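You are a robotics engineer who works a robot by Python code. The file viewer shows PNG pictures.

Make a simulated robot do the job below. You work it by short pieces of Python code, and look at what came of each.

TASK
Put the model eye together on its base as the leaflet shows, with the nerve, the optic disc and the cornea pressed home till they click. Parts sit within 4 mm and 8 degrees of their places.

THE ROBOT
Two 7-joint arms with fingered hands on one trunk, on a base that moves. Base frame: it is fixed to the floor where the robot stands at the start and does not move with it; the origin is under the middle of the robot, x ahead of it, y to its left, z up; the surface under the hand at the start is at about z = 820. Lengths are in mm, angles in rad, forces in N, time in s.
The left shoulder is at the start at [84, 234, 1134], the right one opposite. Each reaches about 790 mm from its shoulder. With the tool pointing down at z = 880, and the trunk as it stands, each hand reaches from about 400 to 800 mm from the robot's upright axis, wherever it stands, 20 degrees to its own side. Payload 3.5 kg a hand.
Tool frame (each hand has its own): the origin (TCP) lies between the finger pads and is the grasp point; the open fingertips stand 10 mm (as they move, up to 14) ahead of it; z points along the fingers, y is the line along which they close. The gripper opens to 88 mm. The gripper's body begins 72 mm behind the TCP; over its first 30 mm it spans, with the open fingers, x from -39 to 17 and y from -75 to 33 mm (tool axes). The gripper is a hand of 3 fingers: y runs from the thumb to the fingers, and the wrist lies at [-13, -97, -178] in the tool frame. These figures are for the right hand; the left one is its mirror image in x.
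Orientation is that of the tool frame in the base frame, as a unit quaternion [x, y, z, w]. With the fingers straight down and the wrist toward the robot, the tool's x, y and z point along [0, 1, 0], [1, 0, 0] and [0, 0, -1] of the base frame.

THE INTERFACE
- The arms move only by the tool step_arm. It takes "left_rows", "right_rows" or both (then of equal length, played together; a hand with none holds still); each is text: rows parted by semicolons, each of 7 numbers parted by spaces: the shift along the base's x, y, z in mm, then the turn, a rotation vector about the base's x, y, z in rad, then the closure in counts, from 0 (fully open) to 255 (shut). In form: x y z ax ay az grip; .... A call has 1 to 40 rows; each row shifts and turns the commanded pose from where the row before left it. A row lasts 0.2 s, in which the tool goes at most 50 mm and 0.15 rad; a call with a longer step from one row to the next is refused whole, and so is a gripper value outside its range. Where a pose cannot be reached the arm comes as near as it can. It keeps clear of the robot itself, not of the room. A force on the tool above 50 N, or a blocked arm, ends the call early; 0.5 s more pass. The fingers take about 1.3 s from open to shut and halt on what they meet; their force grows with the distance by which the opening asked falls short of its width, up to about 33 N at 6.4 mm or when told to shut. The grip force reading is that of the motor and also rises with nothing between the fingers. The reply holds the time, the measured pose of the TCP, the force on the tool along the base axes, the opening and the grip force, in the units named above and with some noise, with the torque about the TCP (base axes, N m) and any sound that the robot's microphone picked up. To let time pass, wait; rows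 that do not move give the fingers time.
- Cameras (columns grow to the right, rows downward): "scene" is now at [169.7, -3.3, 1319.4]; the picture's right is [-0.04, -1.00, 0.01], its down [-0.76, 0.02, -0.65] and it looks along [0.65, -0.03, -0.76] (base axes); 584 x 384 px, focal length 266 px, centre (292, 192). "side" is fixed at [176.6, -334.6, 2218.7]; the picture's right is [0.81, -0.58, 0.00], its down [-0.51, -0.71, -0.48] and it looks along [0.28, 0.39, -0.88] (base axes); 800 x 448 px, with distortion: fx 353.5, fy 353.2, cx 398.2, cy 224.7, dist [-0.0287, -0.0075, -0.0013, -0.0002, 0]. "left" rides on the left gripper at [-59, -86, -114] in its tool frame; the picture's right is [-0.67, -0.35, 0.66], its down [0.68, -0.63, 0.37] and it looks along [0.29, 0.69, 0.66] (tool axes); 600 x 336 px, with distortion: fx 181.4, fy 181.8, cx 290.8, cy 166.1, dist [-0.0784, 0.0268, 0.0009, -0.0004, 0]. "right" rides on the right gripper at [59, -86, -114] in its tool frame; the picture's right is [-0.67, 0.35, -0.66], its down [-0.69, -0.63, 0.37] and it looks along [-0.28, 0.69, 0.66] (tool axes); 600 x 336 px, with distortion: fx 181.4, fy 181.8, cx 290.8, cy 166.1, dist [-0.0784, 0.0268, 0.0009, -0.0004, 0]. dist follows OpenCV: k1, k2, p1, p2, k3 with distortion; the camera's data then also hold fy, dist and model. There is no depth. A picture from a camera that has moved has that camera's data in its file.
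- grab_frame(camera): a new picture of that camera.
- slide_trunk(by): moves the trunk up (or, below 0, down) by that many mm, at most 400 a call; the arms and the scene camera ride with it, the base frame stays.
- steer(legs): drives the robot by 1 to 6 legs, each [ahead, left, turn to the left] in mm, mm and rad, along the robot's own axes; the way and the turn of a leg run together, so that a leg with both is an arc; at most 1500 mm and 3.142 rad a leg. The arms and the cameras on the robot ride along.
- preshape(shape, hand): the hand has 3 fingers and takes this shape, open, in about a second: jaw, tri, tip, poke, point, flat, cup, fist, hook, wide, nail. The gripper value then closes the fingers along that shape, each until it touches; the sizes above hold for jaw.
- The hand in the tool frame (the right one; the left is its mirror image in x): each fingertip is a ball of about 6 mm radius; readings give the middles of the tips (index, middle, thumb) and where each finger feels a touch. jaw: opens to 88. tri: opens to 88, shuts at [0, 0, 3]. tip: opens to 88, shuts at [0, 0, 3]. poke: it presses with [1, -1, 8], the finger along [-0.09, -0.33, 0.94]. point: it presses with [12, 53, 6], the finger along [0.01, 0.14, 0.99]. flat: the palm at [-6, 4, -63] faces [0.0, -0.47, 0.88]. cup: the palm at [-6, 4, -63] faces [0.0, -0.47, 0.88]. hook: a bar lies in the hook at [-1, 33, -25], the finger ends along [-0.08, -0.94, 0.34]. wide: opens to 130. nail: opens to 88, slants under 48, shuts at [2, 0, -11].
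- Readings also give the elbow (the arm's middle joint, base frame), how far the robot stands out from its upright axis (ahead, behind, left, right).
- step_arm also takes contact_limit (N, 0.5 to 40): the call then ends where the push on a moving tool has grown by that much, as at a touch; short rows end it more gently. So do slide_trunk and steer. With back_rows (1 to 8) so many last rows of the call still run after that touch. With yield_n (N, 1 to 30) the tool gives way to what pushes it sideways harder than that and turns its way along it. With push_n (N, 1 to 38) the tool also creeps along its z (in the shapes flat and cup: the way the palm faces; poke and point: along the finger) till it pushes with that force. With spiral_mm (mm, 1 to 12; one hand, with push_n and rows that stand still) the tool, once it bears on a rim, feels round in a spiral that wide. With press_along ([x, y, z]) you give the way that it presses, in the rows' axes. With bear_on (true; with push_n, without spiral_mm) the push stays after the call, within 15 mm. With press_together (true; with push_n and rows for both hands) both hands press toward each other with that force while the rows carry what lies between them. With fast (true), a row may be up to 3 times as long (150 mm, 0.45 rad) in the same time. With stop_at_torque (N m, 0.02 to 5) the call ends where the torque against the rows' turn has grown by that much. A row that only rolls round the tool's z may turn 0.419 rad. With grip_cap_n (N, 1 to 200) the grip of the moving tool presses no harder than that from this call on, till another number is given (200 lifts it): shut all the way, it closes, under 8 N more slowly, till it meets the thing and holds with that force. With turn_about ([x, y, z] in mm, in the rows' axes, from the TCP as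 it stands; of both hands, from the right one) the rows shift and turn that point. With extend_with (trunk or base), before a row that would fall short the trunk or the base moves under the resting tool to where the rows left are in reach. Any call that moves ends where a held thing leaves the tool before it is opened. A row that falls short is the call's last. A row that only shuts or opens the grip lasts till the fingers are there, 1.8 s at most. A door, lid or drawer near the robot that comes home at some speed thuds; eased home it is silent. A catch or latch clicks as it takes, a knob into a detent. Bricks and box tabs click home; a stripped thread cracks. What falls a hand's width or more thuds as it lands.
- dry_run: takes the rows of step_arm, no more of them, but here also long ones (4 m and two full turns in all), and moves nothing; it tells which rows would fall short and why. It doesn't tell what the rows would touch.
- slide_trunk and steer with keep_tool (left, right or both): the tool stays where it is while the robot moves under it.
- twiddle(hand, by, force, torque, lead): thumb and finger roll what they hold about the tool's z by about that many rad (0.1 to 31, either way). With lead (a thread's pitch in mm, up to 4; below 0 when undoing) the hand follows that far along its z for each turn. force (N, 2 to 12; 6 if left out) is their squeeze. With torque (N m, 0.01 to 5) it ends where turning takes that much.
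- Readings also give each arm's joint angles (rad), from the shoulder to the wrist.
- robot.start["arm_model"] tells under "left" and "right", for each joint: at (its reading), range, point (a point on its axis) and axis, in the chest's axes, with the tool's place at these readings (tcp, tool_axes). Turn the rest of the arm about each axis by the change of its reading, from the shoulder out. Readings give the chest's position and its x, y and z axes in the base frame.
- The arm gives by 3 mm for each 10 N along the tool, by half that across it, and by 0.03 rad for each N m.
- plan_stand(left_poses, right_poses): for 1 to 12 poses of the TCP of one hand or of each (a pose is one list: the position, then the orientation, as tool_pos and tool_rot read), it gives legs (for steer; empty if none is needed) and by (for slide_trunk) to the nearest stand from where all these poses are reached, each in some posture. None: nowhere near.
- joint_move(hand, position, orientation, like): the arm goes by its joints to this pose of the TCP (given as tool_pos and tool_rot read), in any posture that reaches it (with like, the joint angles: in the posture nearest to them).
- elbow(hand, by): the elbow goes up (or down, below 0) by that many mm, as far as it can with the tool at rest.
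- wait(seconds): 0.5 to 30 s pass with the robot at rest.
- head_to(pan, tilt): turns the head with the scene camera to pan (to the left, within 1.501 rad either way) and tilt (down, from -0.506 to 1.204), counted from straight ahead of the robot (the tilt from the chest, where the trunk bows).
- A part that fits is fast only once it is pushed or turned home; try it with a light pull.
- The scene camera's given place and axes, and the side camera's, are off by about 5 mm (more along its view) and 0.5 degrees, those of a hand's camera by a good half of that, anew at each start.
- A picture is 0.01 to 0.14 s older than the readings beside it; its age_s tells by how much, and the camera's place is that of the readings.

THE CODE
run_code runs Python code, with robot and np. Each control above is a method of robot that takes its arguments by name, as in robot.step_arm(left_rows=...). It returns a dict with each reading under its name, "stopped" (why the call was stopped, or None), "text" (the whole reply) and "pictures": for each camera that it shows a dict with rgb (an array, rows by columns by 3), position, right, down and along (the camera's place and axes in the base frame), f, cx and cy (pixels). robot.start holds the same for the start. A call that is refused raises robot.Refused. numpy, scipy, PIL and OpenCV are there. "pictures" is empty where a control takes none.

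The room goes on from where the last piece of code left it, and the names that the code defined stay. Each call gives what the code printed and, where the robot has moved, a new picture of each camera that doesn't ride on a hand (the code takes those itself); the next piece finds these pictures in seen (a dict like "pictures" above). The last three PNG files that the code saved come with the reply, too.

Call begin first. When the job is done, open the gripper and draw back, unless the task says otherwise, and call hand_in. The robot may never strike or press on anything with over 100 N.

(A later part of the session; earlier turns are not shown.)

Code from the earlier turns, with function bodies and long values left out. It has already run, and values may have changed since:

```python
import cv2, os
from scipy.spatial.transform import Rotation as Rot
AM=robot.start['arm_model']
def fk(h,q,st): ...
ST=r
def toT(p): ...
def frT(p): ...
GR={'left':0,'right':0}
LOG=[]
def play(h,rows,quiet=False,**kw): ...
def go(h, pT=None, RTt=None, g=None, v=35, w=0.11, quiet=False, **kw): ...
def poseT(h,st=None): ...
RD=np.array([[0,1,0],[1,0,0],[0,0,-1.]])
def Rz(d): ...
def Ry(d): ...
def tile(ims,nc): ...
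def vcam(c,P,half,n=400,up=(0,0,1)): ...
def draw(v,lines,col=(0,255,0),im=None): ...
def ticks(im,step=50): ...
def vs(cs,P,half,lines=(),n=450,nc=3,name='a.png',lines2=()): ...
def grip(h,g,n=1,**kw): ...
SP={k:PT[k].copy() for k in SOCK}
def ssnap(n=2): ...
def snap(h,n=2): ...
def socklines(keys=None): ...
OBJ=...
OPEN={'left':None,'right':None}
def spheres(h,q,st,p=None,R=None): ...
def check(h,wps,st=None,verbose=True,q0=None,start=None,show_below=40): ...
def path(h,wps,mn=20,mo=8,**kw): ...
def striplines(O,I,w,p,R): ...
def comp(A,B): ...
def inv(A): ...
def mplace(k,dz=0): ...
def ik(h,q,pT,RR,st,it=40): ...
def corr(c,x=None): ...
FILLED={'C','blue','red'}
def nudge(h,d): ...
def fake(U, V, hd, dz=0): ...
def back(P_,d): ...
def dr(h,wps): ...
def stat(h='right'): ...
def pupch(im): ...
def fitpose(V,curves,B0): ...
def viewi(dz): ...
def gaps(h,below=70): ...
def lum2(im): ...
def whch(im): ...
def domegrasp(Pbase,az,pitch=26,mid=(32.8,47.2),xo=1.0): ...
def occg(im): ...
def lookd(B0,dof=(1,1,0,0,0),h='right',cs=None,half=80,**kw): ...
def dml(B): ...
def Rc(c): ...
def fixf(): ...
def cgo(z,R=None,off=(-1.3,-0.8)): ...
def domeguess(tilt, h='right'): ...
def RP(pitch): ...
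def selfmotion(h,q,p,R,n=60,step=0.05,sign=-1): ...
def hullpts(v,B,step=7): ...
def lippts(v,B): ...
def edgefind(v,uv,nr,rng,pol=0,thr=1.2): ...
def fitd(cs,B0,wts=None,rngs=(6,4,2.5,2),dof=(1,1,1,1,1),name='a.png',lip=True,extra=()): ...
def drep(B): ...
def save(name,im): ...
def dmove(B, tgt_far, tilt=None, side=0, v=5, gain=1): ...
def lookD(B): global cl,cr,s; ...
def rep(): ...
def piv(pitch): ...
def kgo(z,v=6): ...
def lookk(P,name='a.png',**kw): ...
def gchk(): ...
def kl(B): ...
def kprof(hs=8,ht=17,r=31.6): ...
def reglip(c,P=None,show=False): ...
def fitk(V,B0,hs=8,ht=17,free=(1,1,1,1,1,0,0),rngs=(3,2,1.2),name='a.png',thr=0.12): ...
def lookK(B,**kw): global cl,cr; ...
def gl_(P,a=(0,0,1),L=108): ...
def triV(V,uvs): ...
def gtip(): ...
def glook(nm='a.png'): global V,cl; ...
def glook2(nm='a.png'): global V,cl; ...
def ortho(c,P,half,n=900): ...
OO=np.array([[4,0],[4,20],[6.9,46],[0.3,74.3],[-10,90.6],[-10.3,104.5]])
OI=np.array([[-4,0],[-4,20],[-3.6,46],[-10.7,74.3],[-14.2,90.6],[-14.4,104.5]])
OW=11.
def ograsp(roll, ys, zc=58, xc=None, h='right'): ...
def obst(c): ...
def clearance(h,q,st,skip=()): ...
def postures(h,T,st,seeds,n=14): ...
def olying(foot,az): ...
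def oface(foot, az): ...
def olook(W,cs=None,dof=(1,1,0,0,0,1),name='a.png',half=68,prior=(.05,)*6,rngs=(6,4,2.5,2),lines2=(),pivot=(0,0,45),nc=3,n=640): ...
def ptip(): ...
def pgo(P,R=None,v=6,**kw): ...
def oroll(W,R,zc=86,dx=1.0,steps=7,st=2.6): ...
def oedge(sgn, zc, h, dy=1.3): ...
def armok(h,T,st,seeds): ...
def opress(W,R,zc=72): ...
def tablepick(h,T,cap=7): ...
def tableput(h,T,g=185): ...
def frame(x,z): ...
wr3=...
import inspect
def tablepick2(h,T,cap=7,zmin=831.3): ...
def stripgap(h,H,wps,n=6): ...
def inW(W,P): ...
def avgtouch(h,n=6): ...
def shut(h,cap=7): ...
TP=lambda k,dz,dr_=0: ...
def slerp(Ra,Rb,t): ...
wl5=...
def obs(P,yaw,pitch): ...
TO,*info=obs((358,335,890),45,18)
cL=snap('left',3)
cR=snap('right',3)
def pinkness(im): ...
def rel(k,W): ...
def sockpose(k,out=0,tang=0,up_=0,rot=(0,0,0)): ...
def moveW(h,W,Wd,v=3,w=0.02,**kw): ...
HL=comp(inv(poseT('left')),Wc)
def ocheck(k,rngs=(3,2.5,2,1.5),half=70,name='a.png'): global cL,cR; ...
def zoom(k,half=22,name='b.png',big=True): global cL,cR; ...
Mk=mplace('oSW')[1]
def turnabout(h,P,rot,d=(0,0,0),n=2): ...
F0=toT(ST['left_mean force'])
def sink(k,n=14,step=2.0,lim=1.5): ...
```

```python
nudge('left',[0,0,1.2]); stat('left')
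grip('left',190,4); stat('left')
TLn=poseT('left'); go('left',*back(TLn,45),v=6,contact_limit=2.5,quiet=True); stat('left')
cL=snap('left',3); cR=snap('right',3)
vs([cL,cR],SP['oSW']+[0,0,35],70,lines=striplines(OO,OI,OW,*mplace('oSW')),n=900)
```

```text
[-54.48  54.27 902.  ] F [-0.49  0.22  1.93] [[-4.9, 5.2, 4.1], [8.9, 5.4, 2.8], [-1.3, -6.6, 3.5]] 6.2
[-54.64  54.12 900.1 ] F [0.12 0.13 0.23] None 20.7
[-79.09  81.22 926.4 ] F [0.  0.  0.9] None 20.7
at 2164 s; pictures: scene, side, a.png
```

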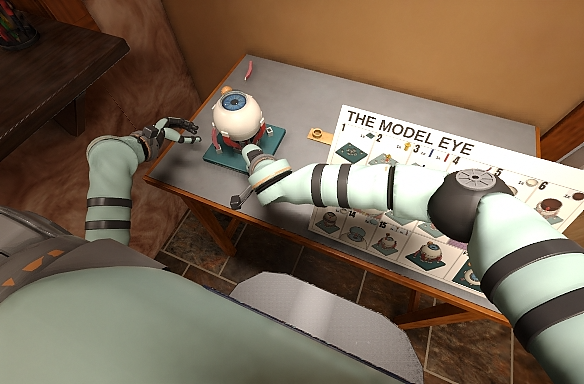

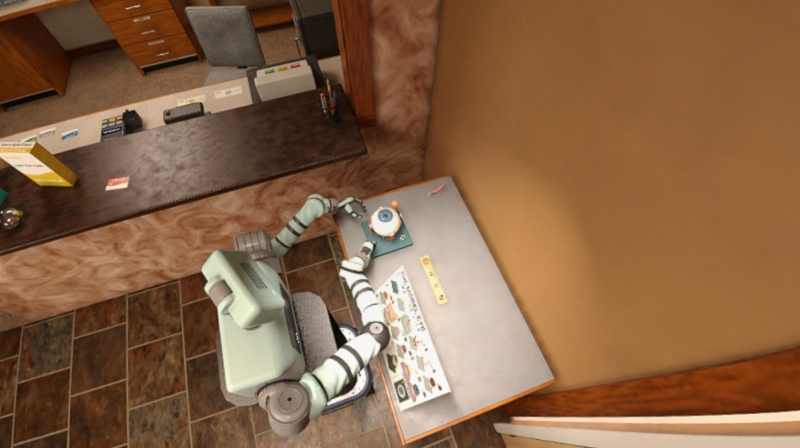

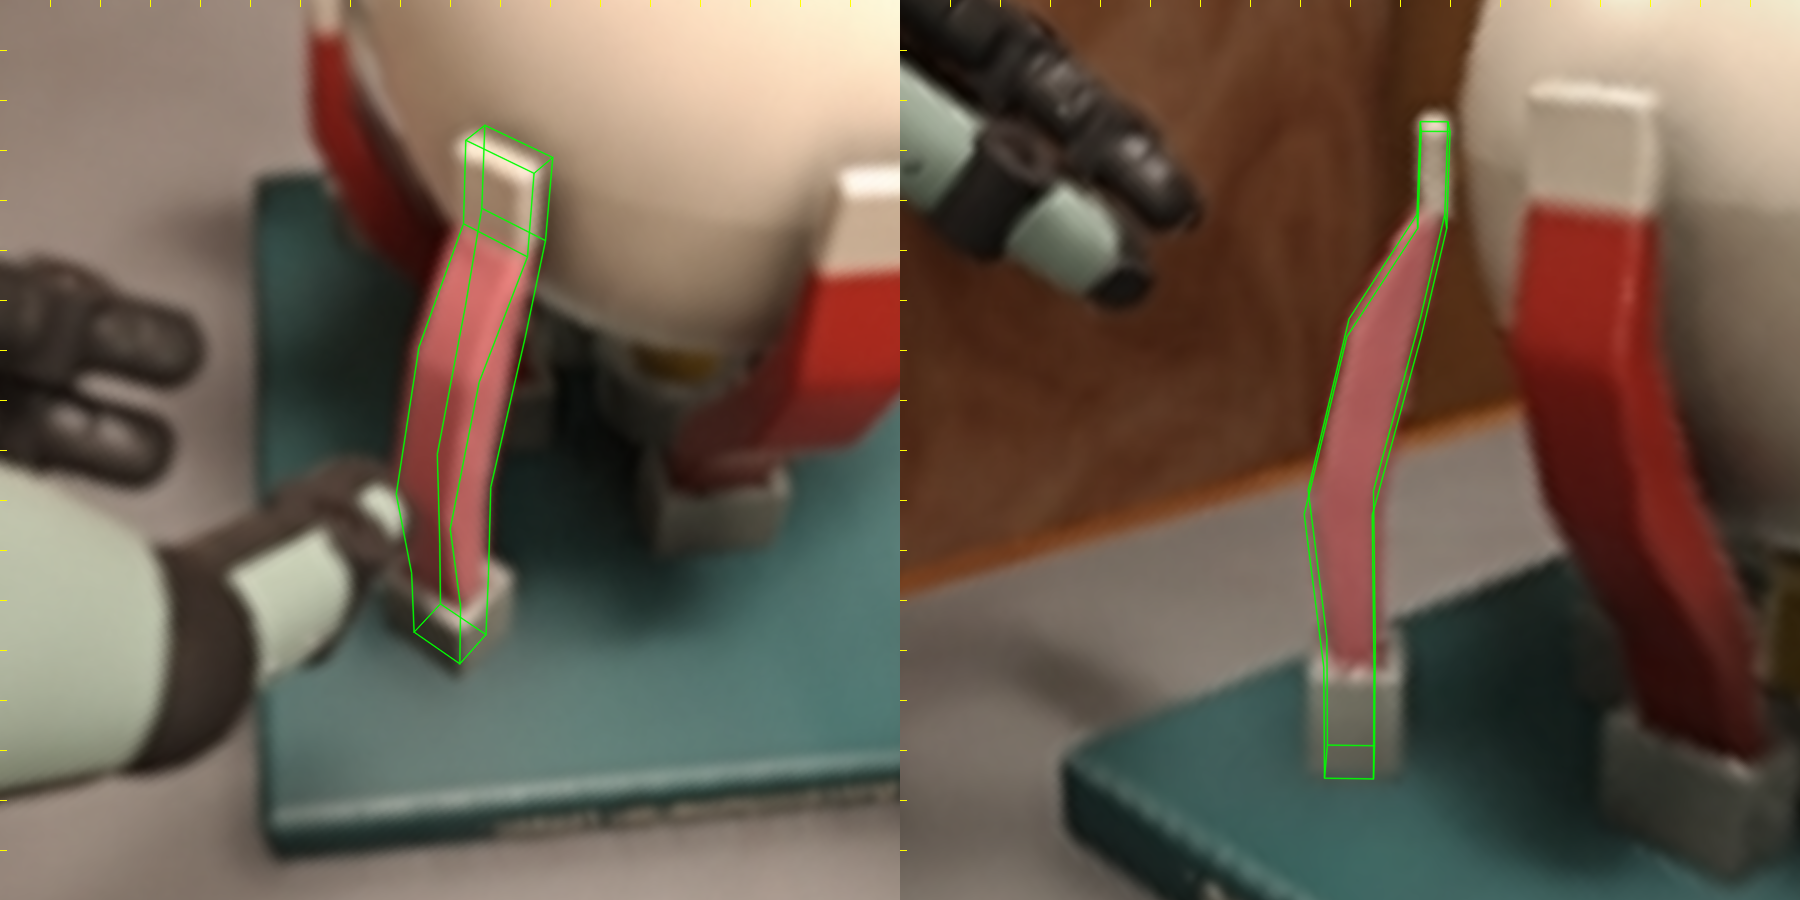

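```python
FILLED_=FILLED; print(FILLED, OBJ.keys() if hasattr(OBJ,'keys') else OBJ)
_obst_before=obst
def obst(c):
    D=_obst_before(c)
    for k in PINK:
        a=np.r_[SP[k][:2],860]; z=np.clip(c[2],860,945); x=np.interp(z-840,[20,46,74,90,105],[0,1.6,-5,-12,-12]); P=mplace(k)[0]+mplace(k)[1]@[x,0,z-840]
        D['p'+k]=np.linalg.norm(c-P)-8
    return D
PINK=['oSW']
if isinstance(OBJ,dict): OBJ['poSW']=OBJ.get('mS'); 
OPEN['left']=None
wps=[(np.array([345,310,1010.]),TO[1]),(np.array([400,220,1170.]),slerp(wr3[0][1],TO[1],.6)),(np.array([400,30,1215.]),wr3[0][1]),(np.array([404,-205,1200.]),Rz(20)@Ry(-10)@RD)]
o=check('right',wps,show_below=70); ok=dr('right',wps); assert ok
for w_ in wps: path('right',[w_],mn=28,mo=20,v=28,w=0.1)
print(ST['right_joint angles'])
p,R=poseT('left'); wl6=[(p+[-10,0,80],R),(np.array([385,440,1100.]),wl5[1][1])]
o=check('left',wl6,show_below=70); dr('left',wl6)
```

```text
{'W', 'E', 'blue', 'C', 'S', 'N', 'red'} dict_keys(['dome', 'gland', 'nerve', 'sock', 'mE', 'mN', 'mW', 'mS', 'eye'])
[ 345.  310. 1010.] ik 0.000 {'sock': (50, 'finger'), 'mE': (63, 'finger'), 'mS': (53, 'finger'), 'eye': (44, 'finger')} elb [ 301.  -81. 1195.] q [ 1.52  0.08 -1.44  1.64  0.8  -1.29  1.75]
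[ 400.  220. 1170.] ik 0.000 {} elb [ 314. -167. 1305.] q [ 1.75  0.46 -1.21  1.81  1.33 -1.37  1.56]
[ 400.   30. 1215.] ik 0.000 {} elb [ 255. -333. 1336.] q [ 1.7   1.05 -1.09  2.15  1.68 -1.39  1.4 ]
[ 404. -205. 1200.] ik 0.000 {} elb [  74. -452. 1336.] q [ 1.36  1.78 -0.98  2.24  1.81 -1.06  0.91]
every row is in reach
right T [ 346.21  310.9  1012.2 ] F [-0.23 -0.28  0.  ] open 13.9 gf 0.1 elb [ 301.  -84. 1196.]  ['stops so far: 1']
right T [ 401.22  217.84 1167.1 ] F [-0.37  0.2  -0.4 ] open 13.9 gf 0.0 elb [ 317. -169. 1299.]  ['stops so far: 1']
right T [ 399.13   30.85 1214.8 ] F [ 0.36 -0.52  0.7 ] open 13.9 gf 0.1 elb [ 260. -338. 1331.]  ['stops so far: 1']
right T [ 404.08 -208.39 1200.8 ] F [ 0.39  0.43 -0.7 ] open 13.9 gf 0.0 elb [  77. -454. 1333.]  ['stops so far: 1']
[1.349, 1.768, -0.965, 2.239, 1.806, -1.075, 0.918]
[ 366.  498. 1007.] ik 0.000 {'mW': (50, 'finger'), 'mS': (55, 'finger'), 'eye': (43, 'finger'), 'poSW': (34, 'finger')} elb [-47. 444. 967.] q [-0.16  0.43  0.63  2.17  1.27 -1.35  1.28]
[ 385.  440. 1100.] ik 0.000 {'eye': (68, 'finger'), 'poSW': (69, 'finger')} elb [   9.  522. 1023.] q [ 0.    0.76  0.54  2.28  1.49 -1.67  1.85]
every row is in reach
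at 2172 s; pictures: scene, side
```

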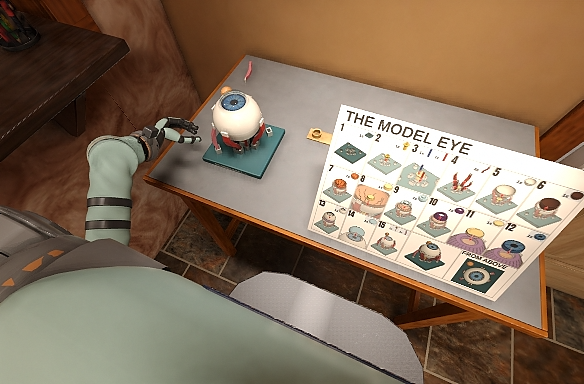

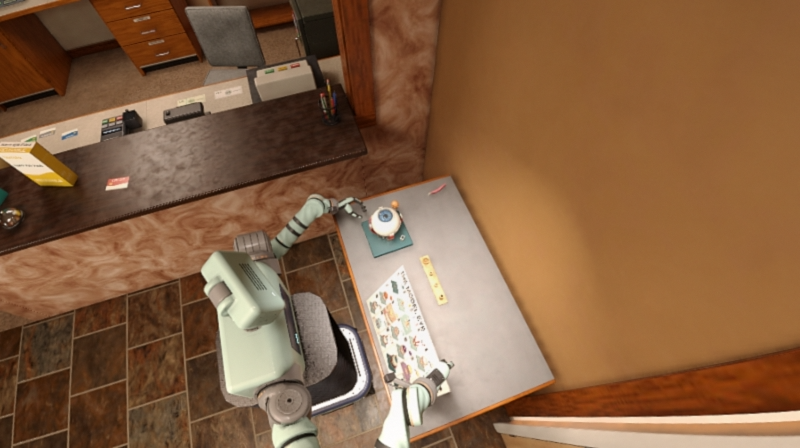

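```python
p,R=poseT('left'); wl6=[(p+[-20,10,80],R),(np.array([375,450,1105.]),wl5[1][1])]
path('left',wl6,mn=25,mo=20,v=18,w=0.08); print(ST['left_joint angles'],gaps('left',90))
R1=Rz(0)@Ry(-35)@RD
wl7=[(np.array([480,420,1120.]),slerp(poseT('left')[1],R1,.6)),(np.array([640,480,1080.]),R1)]
o=check('left',wl7,show_below=90); dr('left',wl7)
```

```text
left T [ 374.93  451.32 1104.8 ] F [ 0.24  0.59 -0.3 ] open 20.7 gf 0.0 elb [  -2.  533. 1034.]  ['stops so far: 1']
[-0.058, 0.799, 0.588, 2.278, 1.538, -1.625, 1.829] {}
[ 480.  420. 1120.] ik 0.000 {} elb [  96.  522. 1045.] q [ 0.3   0.82  0.22  2.13  1.07 -1.5   1.27]
[ 640.  480. 1080.] ik 0.000 {} elb [ 181.  499. 1083.] q [ 0.64  0.81 -0.07  1.38  0.88 -0.82  0.36]
every row is in reach
at 2176 s; pictures: scene, side
```

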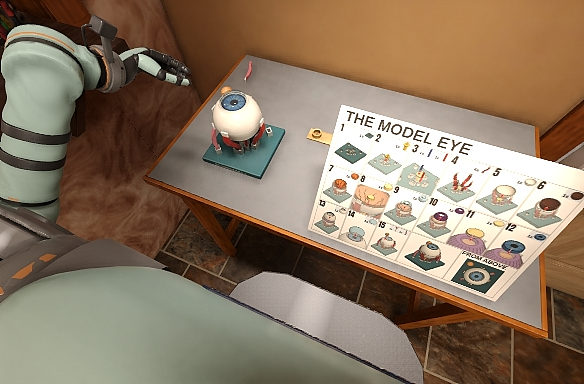

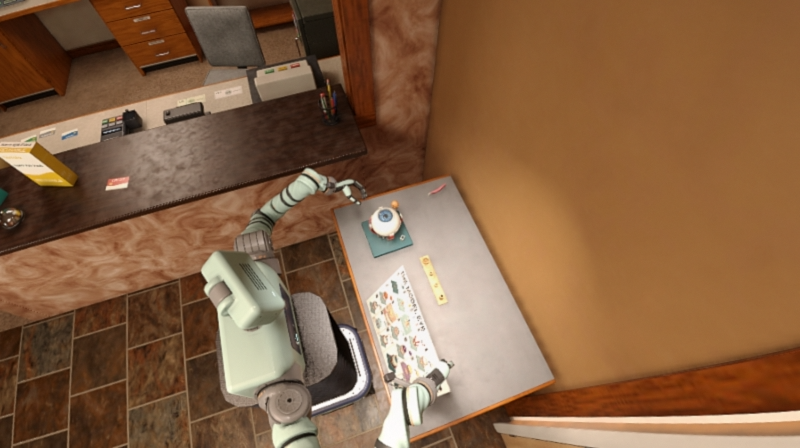

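```python
R1=Rz(0)@Ry(-20)@RD
wl7=[(np.array([480,420,1120.]),slerp(poseT('left')[1],R1,.6)),(np.array([650,470,1060.]),R1)]
o=check('left',wl7,show_below=90); assert dr('left',wl7)
for w_ in wl7: path('left',[w_],mn=35,mo=35,v=22,w=0.08); print(ST['left_joint angles'],gaps('left',90))
c2a=snap('left',3); cS=ssnap(3)
W2=olying(np.array([805,575.]),190)
vs([c2a,cS],np.array([755,567,825.]),90,lines=striplines(OO,OI,OW,*W2),n=800)
```

```text
[ 480.  420. 1120.] ik 0.000 {'counter': (84, 'upper')} elb [ 114.  539. 1077.] q [ 0.39  0.93  0.16  2.05  1.29 -1.64  1.35]
[ 650.  470. 1060.] ik 0.000 {} elb [ 220.  479. 1109.] q [ 0.82  0.78 -0.12  1.2   1.02 -1.12  0.38]
every row is in reach
left T [ 480.58  417.47 1121.4 ] F [0.15 0.56 0.5 ] open 20.7 gf 0.1 elb [ 118.  539. 1076.]  ['stops so far: 1']
[0.396, 0.929, 0.164, 2.053, 1.299, -1.649, 1.36] {}
left T [ 649.44  470.3  1058.7 ] F [-0.77 -0.23  0.4 ] open 20.7 gf 0.1 elb [ 217.  483. 1110.]  ['stops so far: 1']
[0.808, 0.792, -0.133, 1.211, 1.026, -1.108, 0.391] {}
at 2181 s; pictures: scene, side, a.png
```

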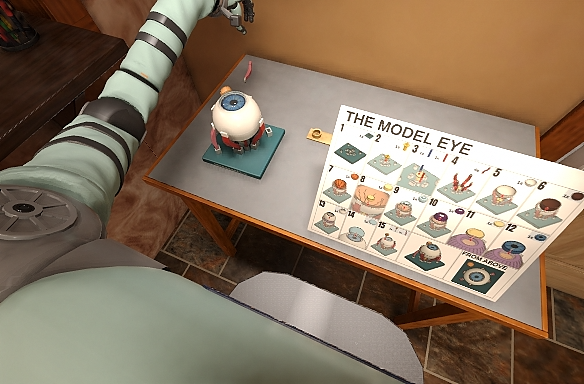

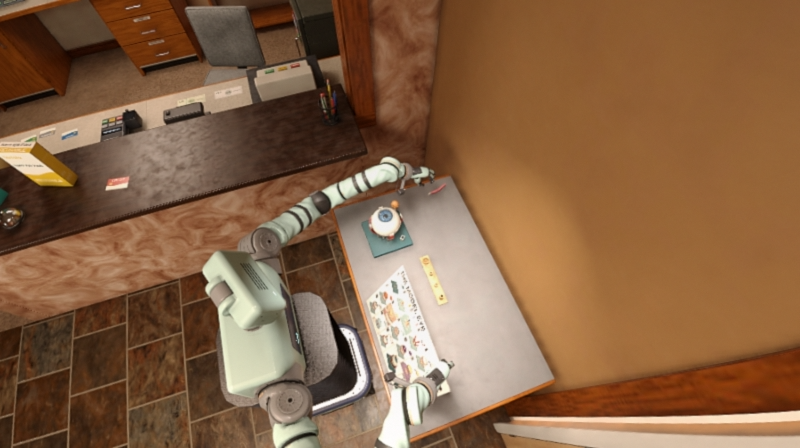

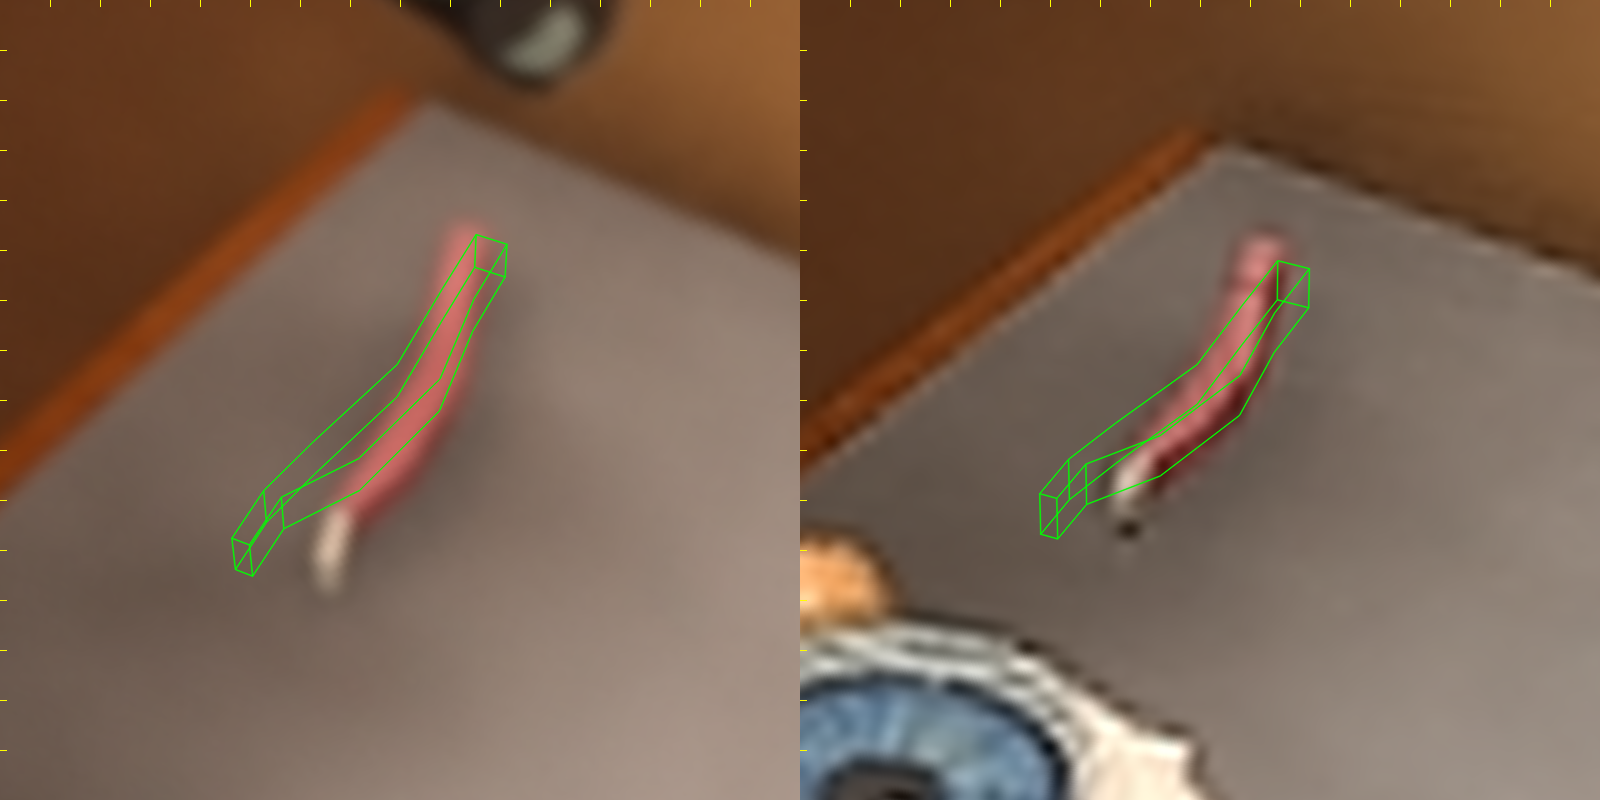

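```python
W2=olook(olying(np.array([806,582.]),204),[c2a],rngs=(6,4,3,2),n=700)
import time; t0=time.time()
OPEN['left']=30
sdp=[[0.8,0.8,-0.1,1.2,1.0,-1.1,0.4],[0.8,0.3,0,0.8,0,-1.5,0],[0.9,0.6,-1.0,0.9,1.5,-1.5,-1.0],[0.9,0.2,0.8,0.9,-0.5,-1.5,2.5]]
def opick(sgn,zc,tilt,h='left'):
    G=oedge(sgn,zc,h); R=G[1]@Ry(tilt); c=G[0]+G[1]@[1.3 if h=='left' else -1.3,0,3]
    return c-R@[1.3 if h=='left' else -1.3,0,3],R
for sgn in (1,-1):
  for zc in (60,78):
    T=comp(W2,opick(sgn,zc,0)); print('sgn',sgn,'zc',zc,T[0],'yaw %.0f'%np.degrees(np.arctan2(T[1][1,1],T[1][0,1])))
    for (U,V,H_,dz) in [(20,205,0,-100),(20,205,0,-180),(20,150,10,-150),(30,200,-10,-150)]:
        o=postures('left',T,fake(U,V,H_,dz),sdp,n=6); print('   ',(U,V,H_,dz),o[:1])
print(time.time()-t0)
```

```text
edge fit: n [169] median px 0.27 grow [-0.77]
foot [807.09 582.66 825.5 ] az 203.4 x [ 0.4  -0.92  0.  ] y [0. 0. 1.]
sgn 1 zc 60 [750.04 560.24 829.8 ] yaw -80
    (20, 205, 0, -100) []
    (20, 205, 0, -180) []
    (20, 150, 10, -150) []
    (30, 200, -10, -150) []
sgn 1 zc 78 [731.51 557.88 829.8 ] yaw -87
    (20, 205, 0, -100) []
    (20, 205, 0, -180) []
    (20, 150, 10, -150) []
    (30, 200, -10, -150) []
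sgn -1 zc 60 [752.6  560.68 829.8 ] yaw 100
    (20, 205, 0, -100) []
    (20, 205, 0, -180) []
    (20, 150, 10, -150) []
    (30, 200, -10, -150) []
sgn -1 zc 78 [734.1  557.99 829.8 ] yaw 93
    (20, 205, 0, -100) []
    (20, 205, 0, -180) []
    (20, 150, 10, -150) []
    (30, 200, -10, -150) [(4, np.float64(0.39), array([ 1.28,  0.82, -0.7 ,  0.77,  1.31, -2.24,  2.62]), {'bwall': (51, 'cam'), 'table': (57, 'knuckle'), 'gland': (4, 'fore'), 'mN': (44, 'fore'), 'mW': (11, 'upper'), 'mS': (47, 'upper'), 'eye': (12, 'upper'), 'poSW': (30, 'upper')}, array([ 443.,  514., 1012.]))]
3.0199999809265137
at 2181 s; pictures: a.png
```

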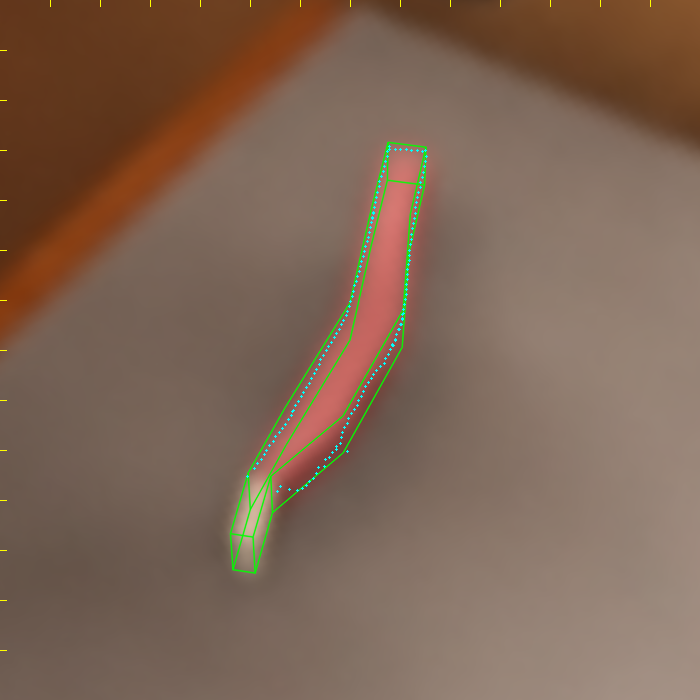

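```python
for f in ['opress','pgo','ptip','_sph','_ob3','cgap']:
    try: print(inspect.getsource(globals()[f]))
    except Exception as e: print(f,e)
print(type(LOG),len(LOG)); print(LOG[-1] if not isinstance(LOG[-1],dict) else list(LOG[-1].keys()))
print(robot.start['stands out'],robot.start['chest position'],robot.start['chest axes'])
print(ST['chest position'],ST['chest axes'],ST['trunk travel left (down, up)'],ST['stands out'])
save('b.png',cv2.resize(seen['side']['rgb'][140:448,150:480],None,fx=4,fy=4,interpolation=cv2.INTER_CUBIC))
```

```text
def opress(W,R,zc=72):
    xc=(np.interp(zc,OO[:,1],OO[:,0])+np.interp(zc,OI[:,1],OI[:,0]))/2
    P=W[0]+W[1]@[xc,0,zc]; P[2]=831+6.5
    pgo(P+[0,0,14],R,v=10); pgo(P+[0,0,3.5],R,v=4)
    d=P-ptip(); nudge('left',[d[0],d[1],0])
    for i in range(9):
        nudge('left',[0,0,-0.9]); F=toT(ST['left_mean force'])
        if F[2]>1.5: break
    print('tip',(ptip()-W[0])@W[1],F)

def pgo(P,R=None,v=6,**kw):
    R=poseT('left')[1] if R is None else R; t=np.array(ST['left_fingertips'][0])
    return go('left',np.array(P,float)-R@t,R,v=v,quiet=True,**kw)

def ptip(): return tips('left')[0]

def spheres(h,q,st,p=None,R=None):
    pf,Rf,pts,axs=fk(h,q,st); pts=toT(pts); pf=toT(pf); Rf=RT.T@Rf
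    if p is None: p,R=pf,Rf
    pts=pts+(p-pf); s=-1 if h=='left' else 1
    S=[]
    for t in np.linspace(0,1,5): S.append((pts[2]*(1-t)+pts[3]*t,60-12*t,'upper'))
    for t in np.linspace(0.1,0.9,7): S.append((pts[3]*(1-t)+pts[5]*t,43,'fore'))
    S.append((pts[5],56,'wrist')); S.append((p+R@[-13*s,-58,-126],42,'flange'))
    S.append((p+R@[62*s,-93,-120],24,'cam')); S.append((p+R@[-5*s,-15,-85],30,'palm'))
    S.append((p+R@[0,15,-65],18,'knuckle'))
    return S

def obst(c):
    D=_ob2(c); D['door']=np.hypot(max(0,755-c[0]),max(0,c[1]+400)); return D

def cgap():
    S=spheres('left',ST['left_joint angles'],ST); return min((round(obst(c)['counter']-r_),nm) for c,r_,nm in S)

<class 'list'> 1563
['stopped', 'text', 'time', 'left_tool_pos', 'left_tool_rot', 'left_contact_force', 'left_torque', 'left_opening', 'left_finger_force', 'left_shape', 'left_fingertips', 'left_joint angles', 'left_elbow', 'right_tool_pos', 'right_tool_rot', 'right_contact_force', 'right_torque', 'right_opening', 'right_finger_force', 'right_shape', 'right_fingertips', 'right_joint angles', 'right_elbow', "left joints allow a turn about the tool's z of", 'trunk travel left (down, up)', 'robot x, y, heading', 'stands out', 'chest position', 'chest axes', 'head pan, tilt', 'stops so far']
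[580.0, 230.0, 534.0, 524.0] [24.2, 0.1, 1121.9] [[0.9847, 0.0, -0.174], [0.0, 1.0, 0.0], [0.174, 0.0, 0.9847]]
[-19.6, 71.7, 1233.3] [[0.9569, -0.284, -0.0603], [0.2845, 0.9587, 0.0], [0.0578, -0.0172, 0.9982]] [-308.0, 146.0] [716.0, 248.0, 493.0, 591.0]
at 2181 s; pictures: b.png
```

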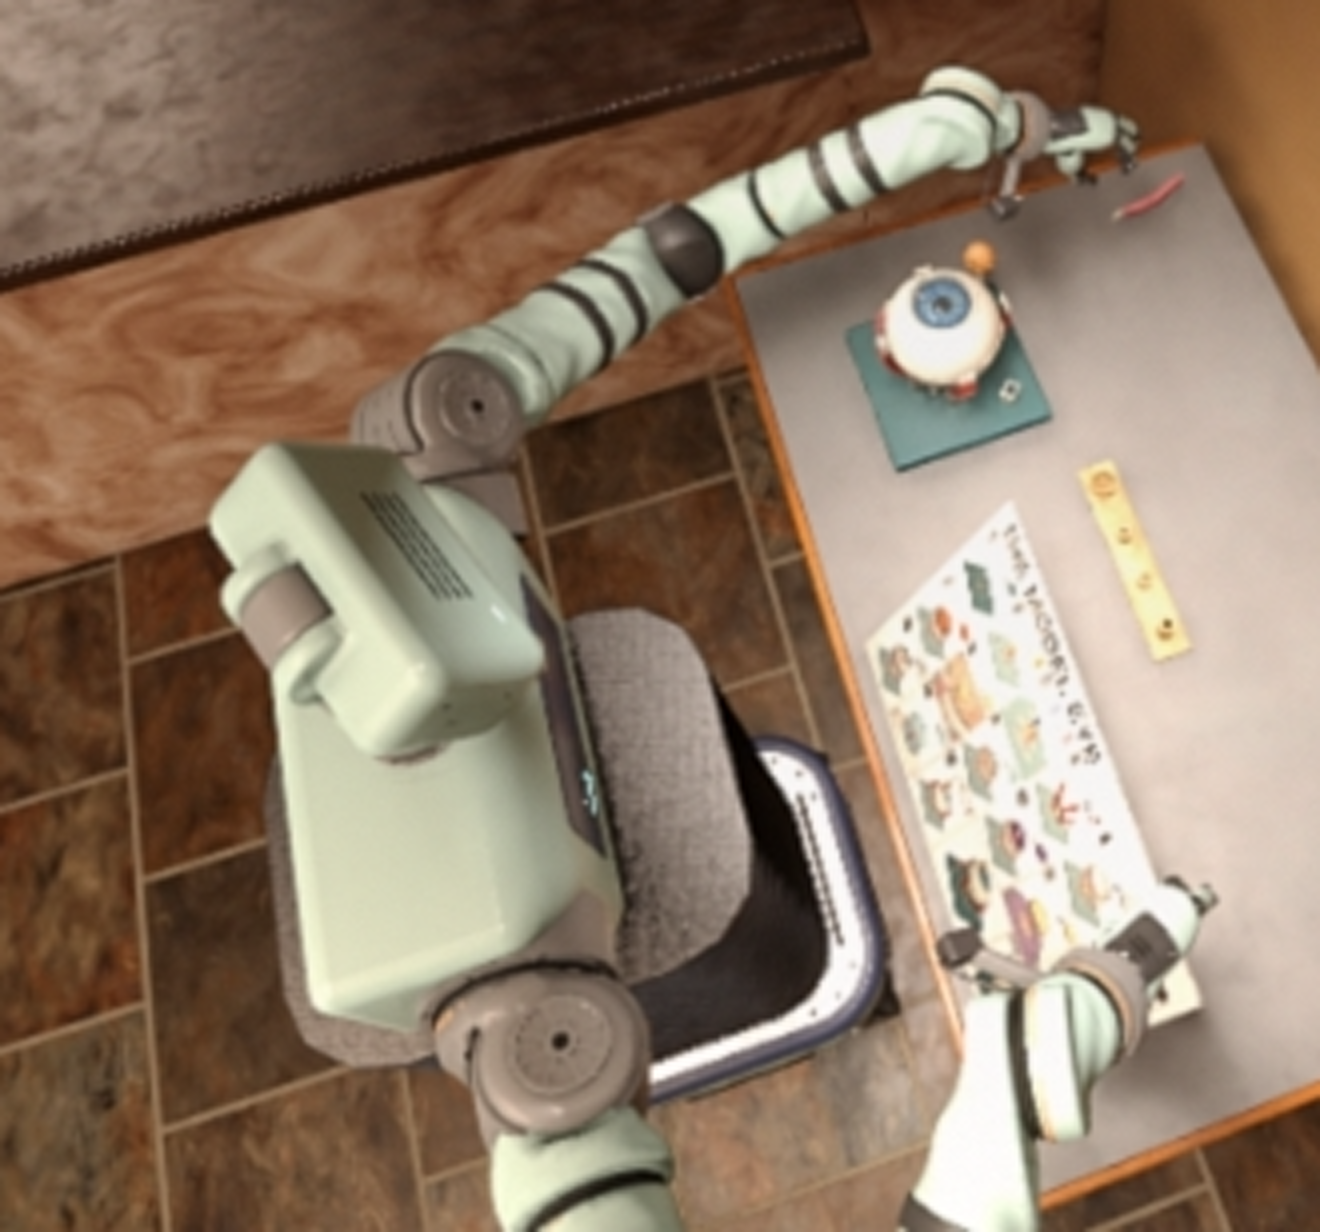

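```python
prev=None
for L_ in LOG:
    if 'robot x, y, heading' not in L_: continue
    x,y,a=L_['robot x, y, heading']; P=toT([x,y,0]); key=(round(P[0]/8),round(P[1]/8),round(np.degrees(a)/3),round(L_['chest position'][2]/40))
    if key!=prev:
        print(round(L_['time']),P[:2].round(),round(np.degrees(a)+16.4),L_['chest position'][2],L_['stands out'],L_['stopped'] or '')
    prev=key
```

```text
7 [1. 1.] 16 1121.9 [579.0, 230.0, 514.0, 498.0] 
9 [1. 1.] 16 1034.7 [578.0, 238.0, 495.0, 479.0] 
26 [1. 1.] 16 1195.4 [579.0, 230.0, 523.0, 507.0] 
32 [1. 1.] 16 1145.2 [608.0, 230.0, 565.0, 502.0] 
293 [ 4. 70.] 0 1149.4 [589.0, 262.0, 550.0, 501.0] 
296 [22. 69.] 0 1147.5 [587.0, 263.0, 549.0, 503.0] 
443 [  13. -151.] 0 1144.2 [580.0, 261.0, 579.0, 504.0] 
464 [  13. -151.] 0 1139.8 [682.0, 261.0, 580.0, 467.0] 
465 [  13. -151.] 0 1140.1 [681.0, 261.0, 580.0, 466.0] 
469 [  13. -151.] 0 1133.9 [562.0, 261.0, 579.0, 523.0] 
478 [  13. -151.] 0 1141.3 [582.0, 261.0, 581.0, 499.0] 
485 [  13. -151.] 0 1241.8 [523.0, 262.0, 576.0, 513.0] 
487 [19. 70.] 0 1242.0 [523.0, 262.0, 578.0, 511.0] 
549 [  13. -150.] 0 1247.3 [512.0, 261.0, 608.0, 530.0] 
552 [  13. -150.] 0 1090.3 [511.0, 261.0, 607.0, 553.0] 
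572 [  13. -150.] 0 1246.2 [527.0, 261.0, 604.0, 526.0] 
574 [23. 71.] 0 1246.8 [527.0, 261.0, 606.0, 522.0] 
716 [-132.   46.] 0 1247.9 [674.0, 262.0, 474.0, 415.0] 
743 [ 22. 131.] 0 1247.7 [574.0, 261.0, 372.0, 429.0] 
753 [ 22. 131.] 0 1167.3 [677.0, 261.0, 390.0, 437.0] 
774 [ 22. 131.] 0 1249.3 [693.0, 261.0, 313.0, 432.0] 
783 [-101.   97.] 0 1249.9 [650.0, 261.0, 411.0, 431.0] 
827 [-178. -737.] 89 1247.7 [497.0, 265.0, 519.0, 516.0] 
829 [ 107. -729.] 90 1247.6 [497.0, 264.0, 516.0, 519.0] 
831 [ 110. -621.] 90 1248.9 [499.0, 262.0, 519.0, 517.0] 
972 [ 113. -619.] 90 1249.3 [522.0, 263.0, 380.0, 528.0] 
996 [-148. -611.] -1 1249.6 [509.0, 258.0, 378.0, 577.0] 
1001 [-135.  209.] 0 1249.3 [509.0, 258.0, 379.0, 575.0] 
1002 [-36. 202.] 0 1251.0 [511.0, 260.0, 380.0, 577.0] 
1004 [-36. 202.] 0 1249.8 [510.0, 261.0, 464.0, 576.0] 
1045 [-140.  202.] 0 1249.8 [493.0, 257.0, 411.0, 585.0] 
1053 [-160. -626.] 88 1250.5 [494.0, 260.0, 413.0, 585.0] 
1058 [ 112. -617.] 88 1250.8 [494.0, 257.0, 411.0, 587.0] 
1114 [-146. -618.] 0 1250.1 [492.0, 255.0, 414.0, 585.0] 
1119 [-127.  194.] -1 1249.6 [492.0, 254.0, 415.0, 584.0] 
1122 [-33. 205.] -1 1249.7 [494.0, 265.0, 416.0, 584.0] 
1241 [-33.  45.] -1 1250.0 [514.0, 265.0, 369.0, 587.0] 
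1243 [20. 52.] 0 1251.0 [511.0, 253.0, 371.0, 585.0] 
1249 [20. 52.] 0 1153.6 [592.0, 253.0, 549.0, 590.0] 
1310 [20. 52.] 0 1249.8 [682.0, 253.0, 506.0, 584.0] 
1423 [-34.  48.] 0 1251.1 [519.0, 265.0, 384.0, 381.0] 
1425 [-36. 212.] 0 1250.0 [523.0, 265.0, 386.0, 379.0] 
1438 [-34. 188.] 0 1231.6 [549.0, 265.0, 485.0, 317.0] 
1441 [-49. 208.] 1 1232.3 [547.0, 265.0, 449.0, 313.0] 
1481 [-135.  208.] 0 1233.6 [531.0, 247.0, 401.0, 583.0] 
1490 [-150. -615.] 91 1233.2 [533.0, 257.0, 401.0, 583.0] 
1494 [ 106. -618.] 90 1232.4 [533.0, 256.0, 399.0, 585.0] 
1630 [-147. -621.] 91 1230.7 [533.0, 259.0, 403.0, 554.0] 
1635 [-152. -612.] 1 1230.4 [533.0, 246.0, 401.0, 557.0] 
1640 [-132.  199.] 0 1231.5 [533.0, 247.0, 401.0, 558.0] 
1643 [-35. 208.] 0 1231.3 [534.0, 264.0, 402.0, 557.0] 
1698 [-143.  145.] 0 1230.2 [520.0, 261.0, 423.0, 595.0] 
1699 [-138.  150.] 0 1230.9 [519.0, 262.0, 424.0, 595.0] 
1707 [-153. -637.] 89 1230.5 [520.0, 263.0, 424.0, 595.0] 
1711 [ 104. -618.] 89 1230.4 [520.0, 260.0, 422.0, 597.0] 
1762 [-155. -617.] 89 1230.3 [520.0, 259.0, 425.0, 593.0] 
1766 [-146. -610.] -1 1230.9 [520.0, 257.0, 424.0, 595.0] 
1771 [-135.  184.] -1 1230.9 [520.0, 257.0, 422.0, 596.0] 
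1774 [-33. 191.] 0 1230.3 [521.0, 252.0, 424.0, 595.0] 
1827 [-30.  54.] -1 1231.0 [513.0, 249.0, 441.0, 593.0] 
1829 [18. 52.] -1 1230.8 [516.0, 263.0, 444.0, 590.0] 
1921 [14.  0.] -1 1233.7 [589.0, 260.0, 567.0, 594.0] 
2028 [-40. 126.] -1 1233.8 [482.0, 250.0, 433.0, 589.0] 
2128 [-30.  62.] 0 1232.5 [548.0, 248.0, 469.0, 454.0]
at 2181 s; pictures: none, as the robot has not moved
```

```python
def best_posture(h,T,st,seeds,tries=1):
    rg=np.array(AM[h]['range']); out=[]
    for q0 in seeds:
        q,e=ik(h,q0,T[0],T[1],st,it=40)
        if e>0.004: continue
        m=np.minimum(q-rg[:,0],rg[:,1]-q).min(); b=clearance(h,q,st,skip=('table',)); out.append((min(v[0] for v in b.values()),round(m,2),q,{a:c for a,c in b.items() if c[0]<60},toT(fk(h,q,st)[2][3]).round()))
    return sorted(out,key=lambda x:-x[0])
P_,R_,pts_,_=fk('left',ST['left_joint angles'],ST); print(toT(pts_).round(),np.linalg.norm(pts_[3]-pts_[1]),np.linalg.norm(pts_[5]-pts_[3]))
sdp=[[0.8,0.8,-0.1,1.2,1.0,-1.1,0.4],[1.2,0.8,-0.9,0.9,1.3,-1.5,-0.5],[1.0,0.5,-0.3,0.9,-0.3,-1.2,-1.0]]
RS=[]
for (U,V,H_,dz) in [(20,135,0,-100),(20,135,-12,-100),(20,190,0,-60),(20,190,0,-140),(20,190,-12,-60),(20,190,-12,-140)]:
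    st=fake(U,V,H_,dz)
    for tilt in (15,25,35):
        for dy in (0,20,40):
            G=opick(1,62,0); T=comp(W2,G); c=T[0]+T[1]@[1.3,0,3]
            R=Rz(dy)@T[1]; R=R@Ry(tilt if (R@Ry(tilt))[0,2]>0 else -tilt); T=(c-R@[1.3,0,3]+[0,0,1],R)
            o=best_posture('left',T,st,sdp)
            if o: RS.append((o[0][0],(U,V,H_,dz),tilt,dy,o[0][1:]))
RS.sort(key=lambda x:-x[0])
for r_ in RS[:16]: print(r_)
```

```text
[[  -2.  236. 1232.]
 [  12.  302. 1237.]
 [  68.  359. 1194.]
 [ 219.  482. 1109.]
 [ 313.  496. 1124.]
 [ 493.  482. 1194.]
 [ 540.  482. 1164.]] 302.50469333285105 287.2527529358466
(62, (20, 190, -12, -60), 25, 20, (np.float64(0.46), array([ 0.92,  0.87, -0.45,  0.5 ,  1.92, -0.99, -1.37]), {}, array([ 372.,  548., 1064.])))
(59, (20, 190, -12, -60), 15, 40, (np.float64(0.47), array([ 0.95,  0.86, -0.48,  0.51,  1.71, -0.94, -0.84]), {'gland': (59, 'fore')}, array([ 377.,  542., 1068.])))
(53, (20, 190, 0, -140), 15, 40, (np.float64(0.65), array([ 1.23,  0.79, -0.55,  0.69,  1.6 , -1.13, -0.57]), {'counter': (55, 'fore'), 'gland': (53, 'fore'), 'mW': (57, 'fore')}, array([ 366.,  570., 1012.])))
(51, (20, 190, -12, -60), 25, 40, (np.float64(0.79), array([ 0.83,  0.96, -0.63,  0.82,  1.48, -0.73, -0.61]), {'counter': (53, 'upper'), 'gland': (51, 'fore')}, array([ 352.,  575., 1059.])))
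(50, (20, 135, -12, -100), 35, 20, (np.float64(0.81), array([ 0.77,  1.12, -0.53,  0.84,  2.02, -0.79, -1.39]), {'counter': (58, 'fore'), 'gland': (50, 'fore'), 'mW': (56, 'fore')}, array([ 340.,  558., 1036.])))
(49, (20, 190, 0, -140), 25, 20, (np.float64(0.66), array([ 1.17,  0.77, -0.38,  0.7 ,  1.68, -1.19, -1.05]), {'counter': (49, 'fore'), 'gland': (58, 'fore'), 'mW': (58, 'fore')}, array([359., 573., 998.])))
(49, (20, 190, -12, -140), 15, 20, (np.float64(0.73), array([ 0.94,  0.99, -0.15,  0.77,  1.82, -1.43, -0.91]), {'counter': (49, 'fore'), 'mW': (58, 'fore')}, array([388., 575., 995.])))
(49, (20, 190, -12, -140), 15, 40, (np.float64(1.0), array([ 0.81,  1.  , -0.13,  1.03,  1.52, -1.27, -0.42]), {'counter': (49, 'fore'), 'gland': (56, 'fore'), 'mW': (59, 'fore')}, array([366., 590., 976.])))
(47, (20, 190, -12, -60), 35, 20, (np.float64(0.77), array([ 0.74,  0.93, -0.44,  0.81,  1.74, -0.75, -1.31]), {'counter': (47, 'fore'), 'gland': (58, 'fore')}, array([ 339.,  580., 1042.])))
(45, (20, 135, -12, -100), 25, 20, (np.float64(0.48), array([ 0.94,  1.01, -0.41,  0.52,  2.02, -1.12, -1.37]), {'gland': (45, 'fore'), 'mW': (48, 'fore'), 'eye': (52, 'fore')}, array([ 375.,  521., 1043.])))
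(42, (20, 135, -12, -100), 15, 40, (np.float64(0.52), array([ 0.96,  1.  , -0.43,  0.55,  1.81, -1.07, -0.86]), {'gland': (42, 'fore'), 'mW': (47, 'fore'), 'eye': (49, 'fore')}, array([ 379.,  518., 1046.])))
(42, (20, 190, -12, -140), 25, 40, (np.float64(1.18), array([ 0.72,  1.03, -0.17,  1.21,  1.32, -1.13, -0.35]), {'counter': (42, 'upper'), 'gland': (46, 'fore'), 'mW': (57, 'fore')}, array([348., 603., 968.])))
(40, (20, 135, -12, -100), 25, 40, (np.float64(0.83), array([ 0.82,  1.1 , -0.54,  0.87,  1.65, -0.82, -0.71]), {'gland': (40, 'fore'), 'mW': (50, 'fore')}, array([ 349.,  550., 1040.])))
(39, (20, 190, -12, -140), 25, 0, (np.float64(0.65), array([ 0.97,  1.04, -0.3 ,  0.68,  2.11, -1.45, -1.39]), {'counter': (39, 'fore')}, array([ 388.,  580., 1007.])))
(38, (20, 190, 0, -140), 25, 40, (np.float64(0.9), array([ 1.08,  0.76, -0.36,  0.94,  1.26, -1.11, -0.47]), {'counter': (59, 'upper'), 'gland': (38, 'fore'), 'mW': (43, 'fore')}, array([346., 578., 976.])))
(37, (20, 190, 0, -140), 35, 0, (np.float64(0.53), array([ 1.2 ,  0.81, -0.5 ,  0.57,  2.07, -1.23, -1.63]), {'counter': (37, 'fore')}, array([ 361.,  576., 1008.])))
at 2181 s; pictures: none, as the robot has not moved
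```

```python
stH=fake(-40,126,0); rnd=np.random.RandomState(3); t0=time.time()
OPEN['left']=25; OPEN['right']=10
sLn=[[1.2,0.6,-1.5,1.1,1.75,-2.45,2.3],[0.8,0.8,-0.3,1.7,1.5,-1.6,0.3],[0.5,0.6,0.2,1.9,0.3,-1.2,-0.5],[0.9,0.6,-0.6,1.6,-0.8,-1.0,1.5]]
sRn=[[1.7,0.35,-1.4,1.7,1.1,-1.2,0.5],[1.5,0.3,-1.3,1.7,0.3,-1.0,2.0]]
def armok2(h,T,st,seeds):
    rg=np.array(AM[h]['range']); best=None
    for q0 in seeds:
        q,e=ik(h,q0,T[0],T[1],st,it=25)
        if e>0.004: continue
        m=min(np.minimum(q-rg[:,0],rg[:,1]-q).min(),-q[5]-0.1,1.55-q[1]+0.2)
        if best is None or m>best[0]: best=(m,q)
        if m>0.55: break
    return best
HS=[]; nt=0
while time.time()-t0<100:
    Rm_=Rot.random(random_state=rnd).as_matrix(); W=(np.array([rnd.uniform(330,520),rnd.uniform(200,380),rnd.uniform(1030,1220)]),Rm_)
    sgn=rnd.choice([1,-1]); roll=rnd.choice([45,52])
    Tr=comp(W,oedge(sgn,16,'right')); Tl=comp(W,ograsp(roll,1,zc=60,h='left'))
    wr_=Tr[0]+Tr[1]@[-13,-97,-178]-W[0]; wl_=Tl[0]+Tl[1]@[13,-97,-178]-W[0]
    if wr_[0]>30 or wr_[1]>60 or wl_[0]>120 or wl_[1]<-90 or wl_[1]-wr_[1]<60 or wr_[2]<-60 or wl_[2]<-90: continue
    nt+=1
    b=armok2('left',Tl,stH,sLn)
    if b is None or b[0]<0.3: continue
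    a=armok2('right',Tr,stH,sRn)
    if a is None or a[0]<0.3: continue
    SA=spheres('right',a[1],stH); SB=spheres('left',b[1],stH)
    hg=min(np.linalg.norm(x-y)-rx-ry+(0 if nx==ny=='finger' else -25) for x,rx,nx in SA for y,ry,ny in SB)
    if hg<12: continue
    cl=min(min(v[0] for v in clearance('right',a[1],stH).values()),min(v[0] for v in clearance('left',b[1],stH).values()))
    HS.append((min(a[0],.7)+min(b[0],.7)+min(cl,70)/70+min(hg,30)/40,W,sgn,roll,a,b,round(hg),cl))
HS.sort(key=lambda x:-x[0]); print(nt,len(HS))
for r_ in HS[:10]: print(round(r_[0],2),r_[1][0].round(),'x',r_[1][1][:,0],'z',r_[1][1][:,2],'sgn',r_[2],'roll',r_[3],'\n    R',r_[4][1],'L',r_[5][1],r_[6],r_[7])
```

```text
2474 427
2.8 [ 488.  243. 1143.] x [-0.98  0.16  0.12] z [0.2  0.66 0.73] sgn -1 roll 45 
    R [ 1.4   0.44 -0.94  1.61  1.18 -1.36  2.28] L [ 0.69  0.69 -0.04  1.72  2.11 -1.19 -0.8 ] 16 96
2.8 [ 513.  236. 1118.] x [-0.9   0.08  0.42] z [0.39 0.58 0.72] sgn -1 roll 45 
    R [ 1.67  0.55 -1.4   1.32  1.78 -0.81  1.95] L [ 0.88  0.65 -0.13  1.5   2.   -1.4  -0.47] 16 94
2.78 [ 488.  273. 1151.] x [-1.   -0.05 -0.02] z [-0.05  0.95  0.3 ] sgn -1 roll 45 
    R [ 1.91  0.32 -1.42  1.27  1.62 -1.28  1.89] L [ 0.36  0.37  0.21  1.83  2.18 -0.89 -1.15] 16 89
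2.78 [ 490.  239. 1146.] x [-0.86 -0.07  0.5 ] z [0.41 0.48 0.78] sgn -1 roll 45 
    R [ 1.57  0.6  -1.25  1.38  1.94 -0.78  1.8 ] L [ 0.99  0.75 -0.22  1.62  1.92 -1.54 -0.11] 16 99
2.78 [ 484.  211. 1191.] x [-0.95  0.17  0.26] z [0.31 0.62 0.72] sgn -1 roll 52 
    R [ 1.9   0.72 -1.51  1.62  1.61 -0.86  2.31] L [ 0.84  0.68 -0.09  1.77  1.89 -1.21 -0.48] 15 110
2.76 [ 453.  308. 1085.] x [-0.92  0.01  0.39] z [0.24 0.8  0.54] sgn -1 roll 45 
    R [ 1.69  0.27 -1.32  1.19  1.77 -1.13  1.94] L [ 0.38  0.7   0.13  1.82  2.05 -1.15 -0.56] 16 75
2.73 [ 499.  279. 1201.] x [-0.97  0.18 -0.17] z [0.02 0.72 0.69] sgn -1 roll 52 
    R [ 1.55  0.34 -0.99  1.55  1.   -1.44  2.32] L [ 0.63  0.63  0.14  1.75  2.2  -1.11 -1.17] 16 102
2.73 [ 451.  270. 1081.] x [-0.94  0.12  0.32] z [0.26 0.87 0.43] sgn -1 roll 52 
    R [ 1.76  0.34 -1.4   1.32  1.73 -1.25  2.12] L [ 0.31  0.54  0.1   1.87  2.01 -0.97 -0.78] 16 84
2.73 [ 482.  295. 1159.] x [-0.76 -0.23  0.61] z [0.54 0.28 0.79] sgn -1 roll 52 
    R [ 1.44  0.42 -1.08  1.22  2.09 -0.75  1.67] L [ 1.26  1.02 -0.6   1.56  2.07 -1.56 -0.06] 15 86
2.73 [ 448.  318. 1118.] x [-0.76 -0.15  0.64] z [0.48 0.53 0.7 ] sgn -1 roll 45 
    R [ 1.52  0.33 -1.14  1.18  2.   -0.96  1.82] L [ 0.81  0.92 -0.12  1.7   2.08 -1.61 -0.01] 16 65
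at 2181 s; pictures: none, as the robot has not moved
```

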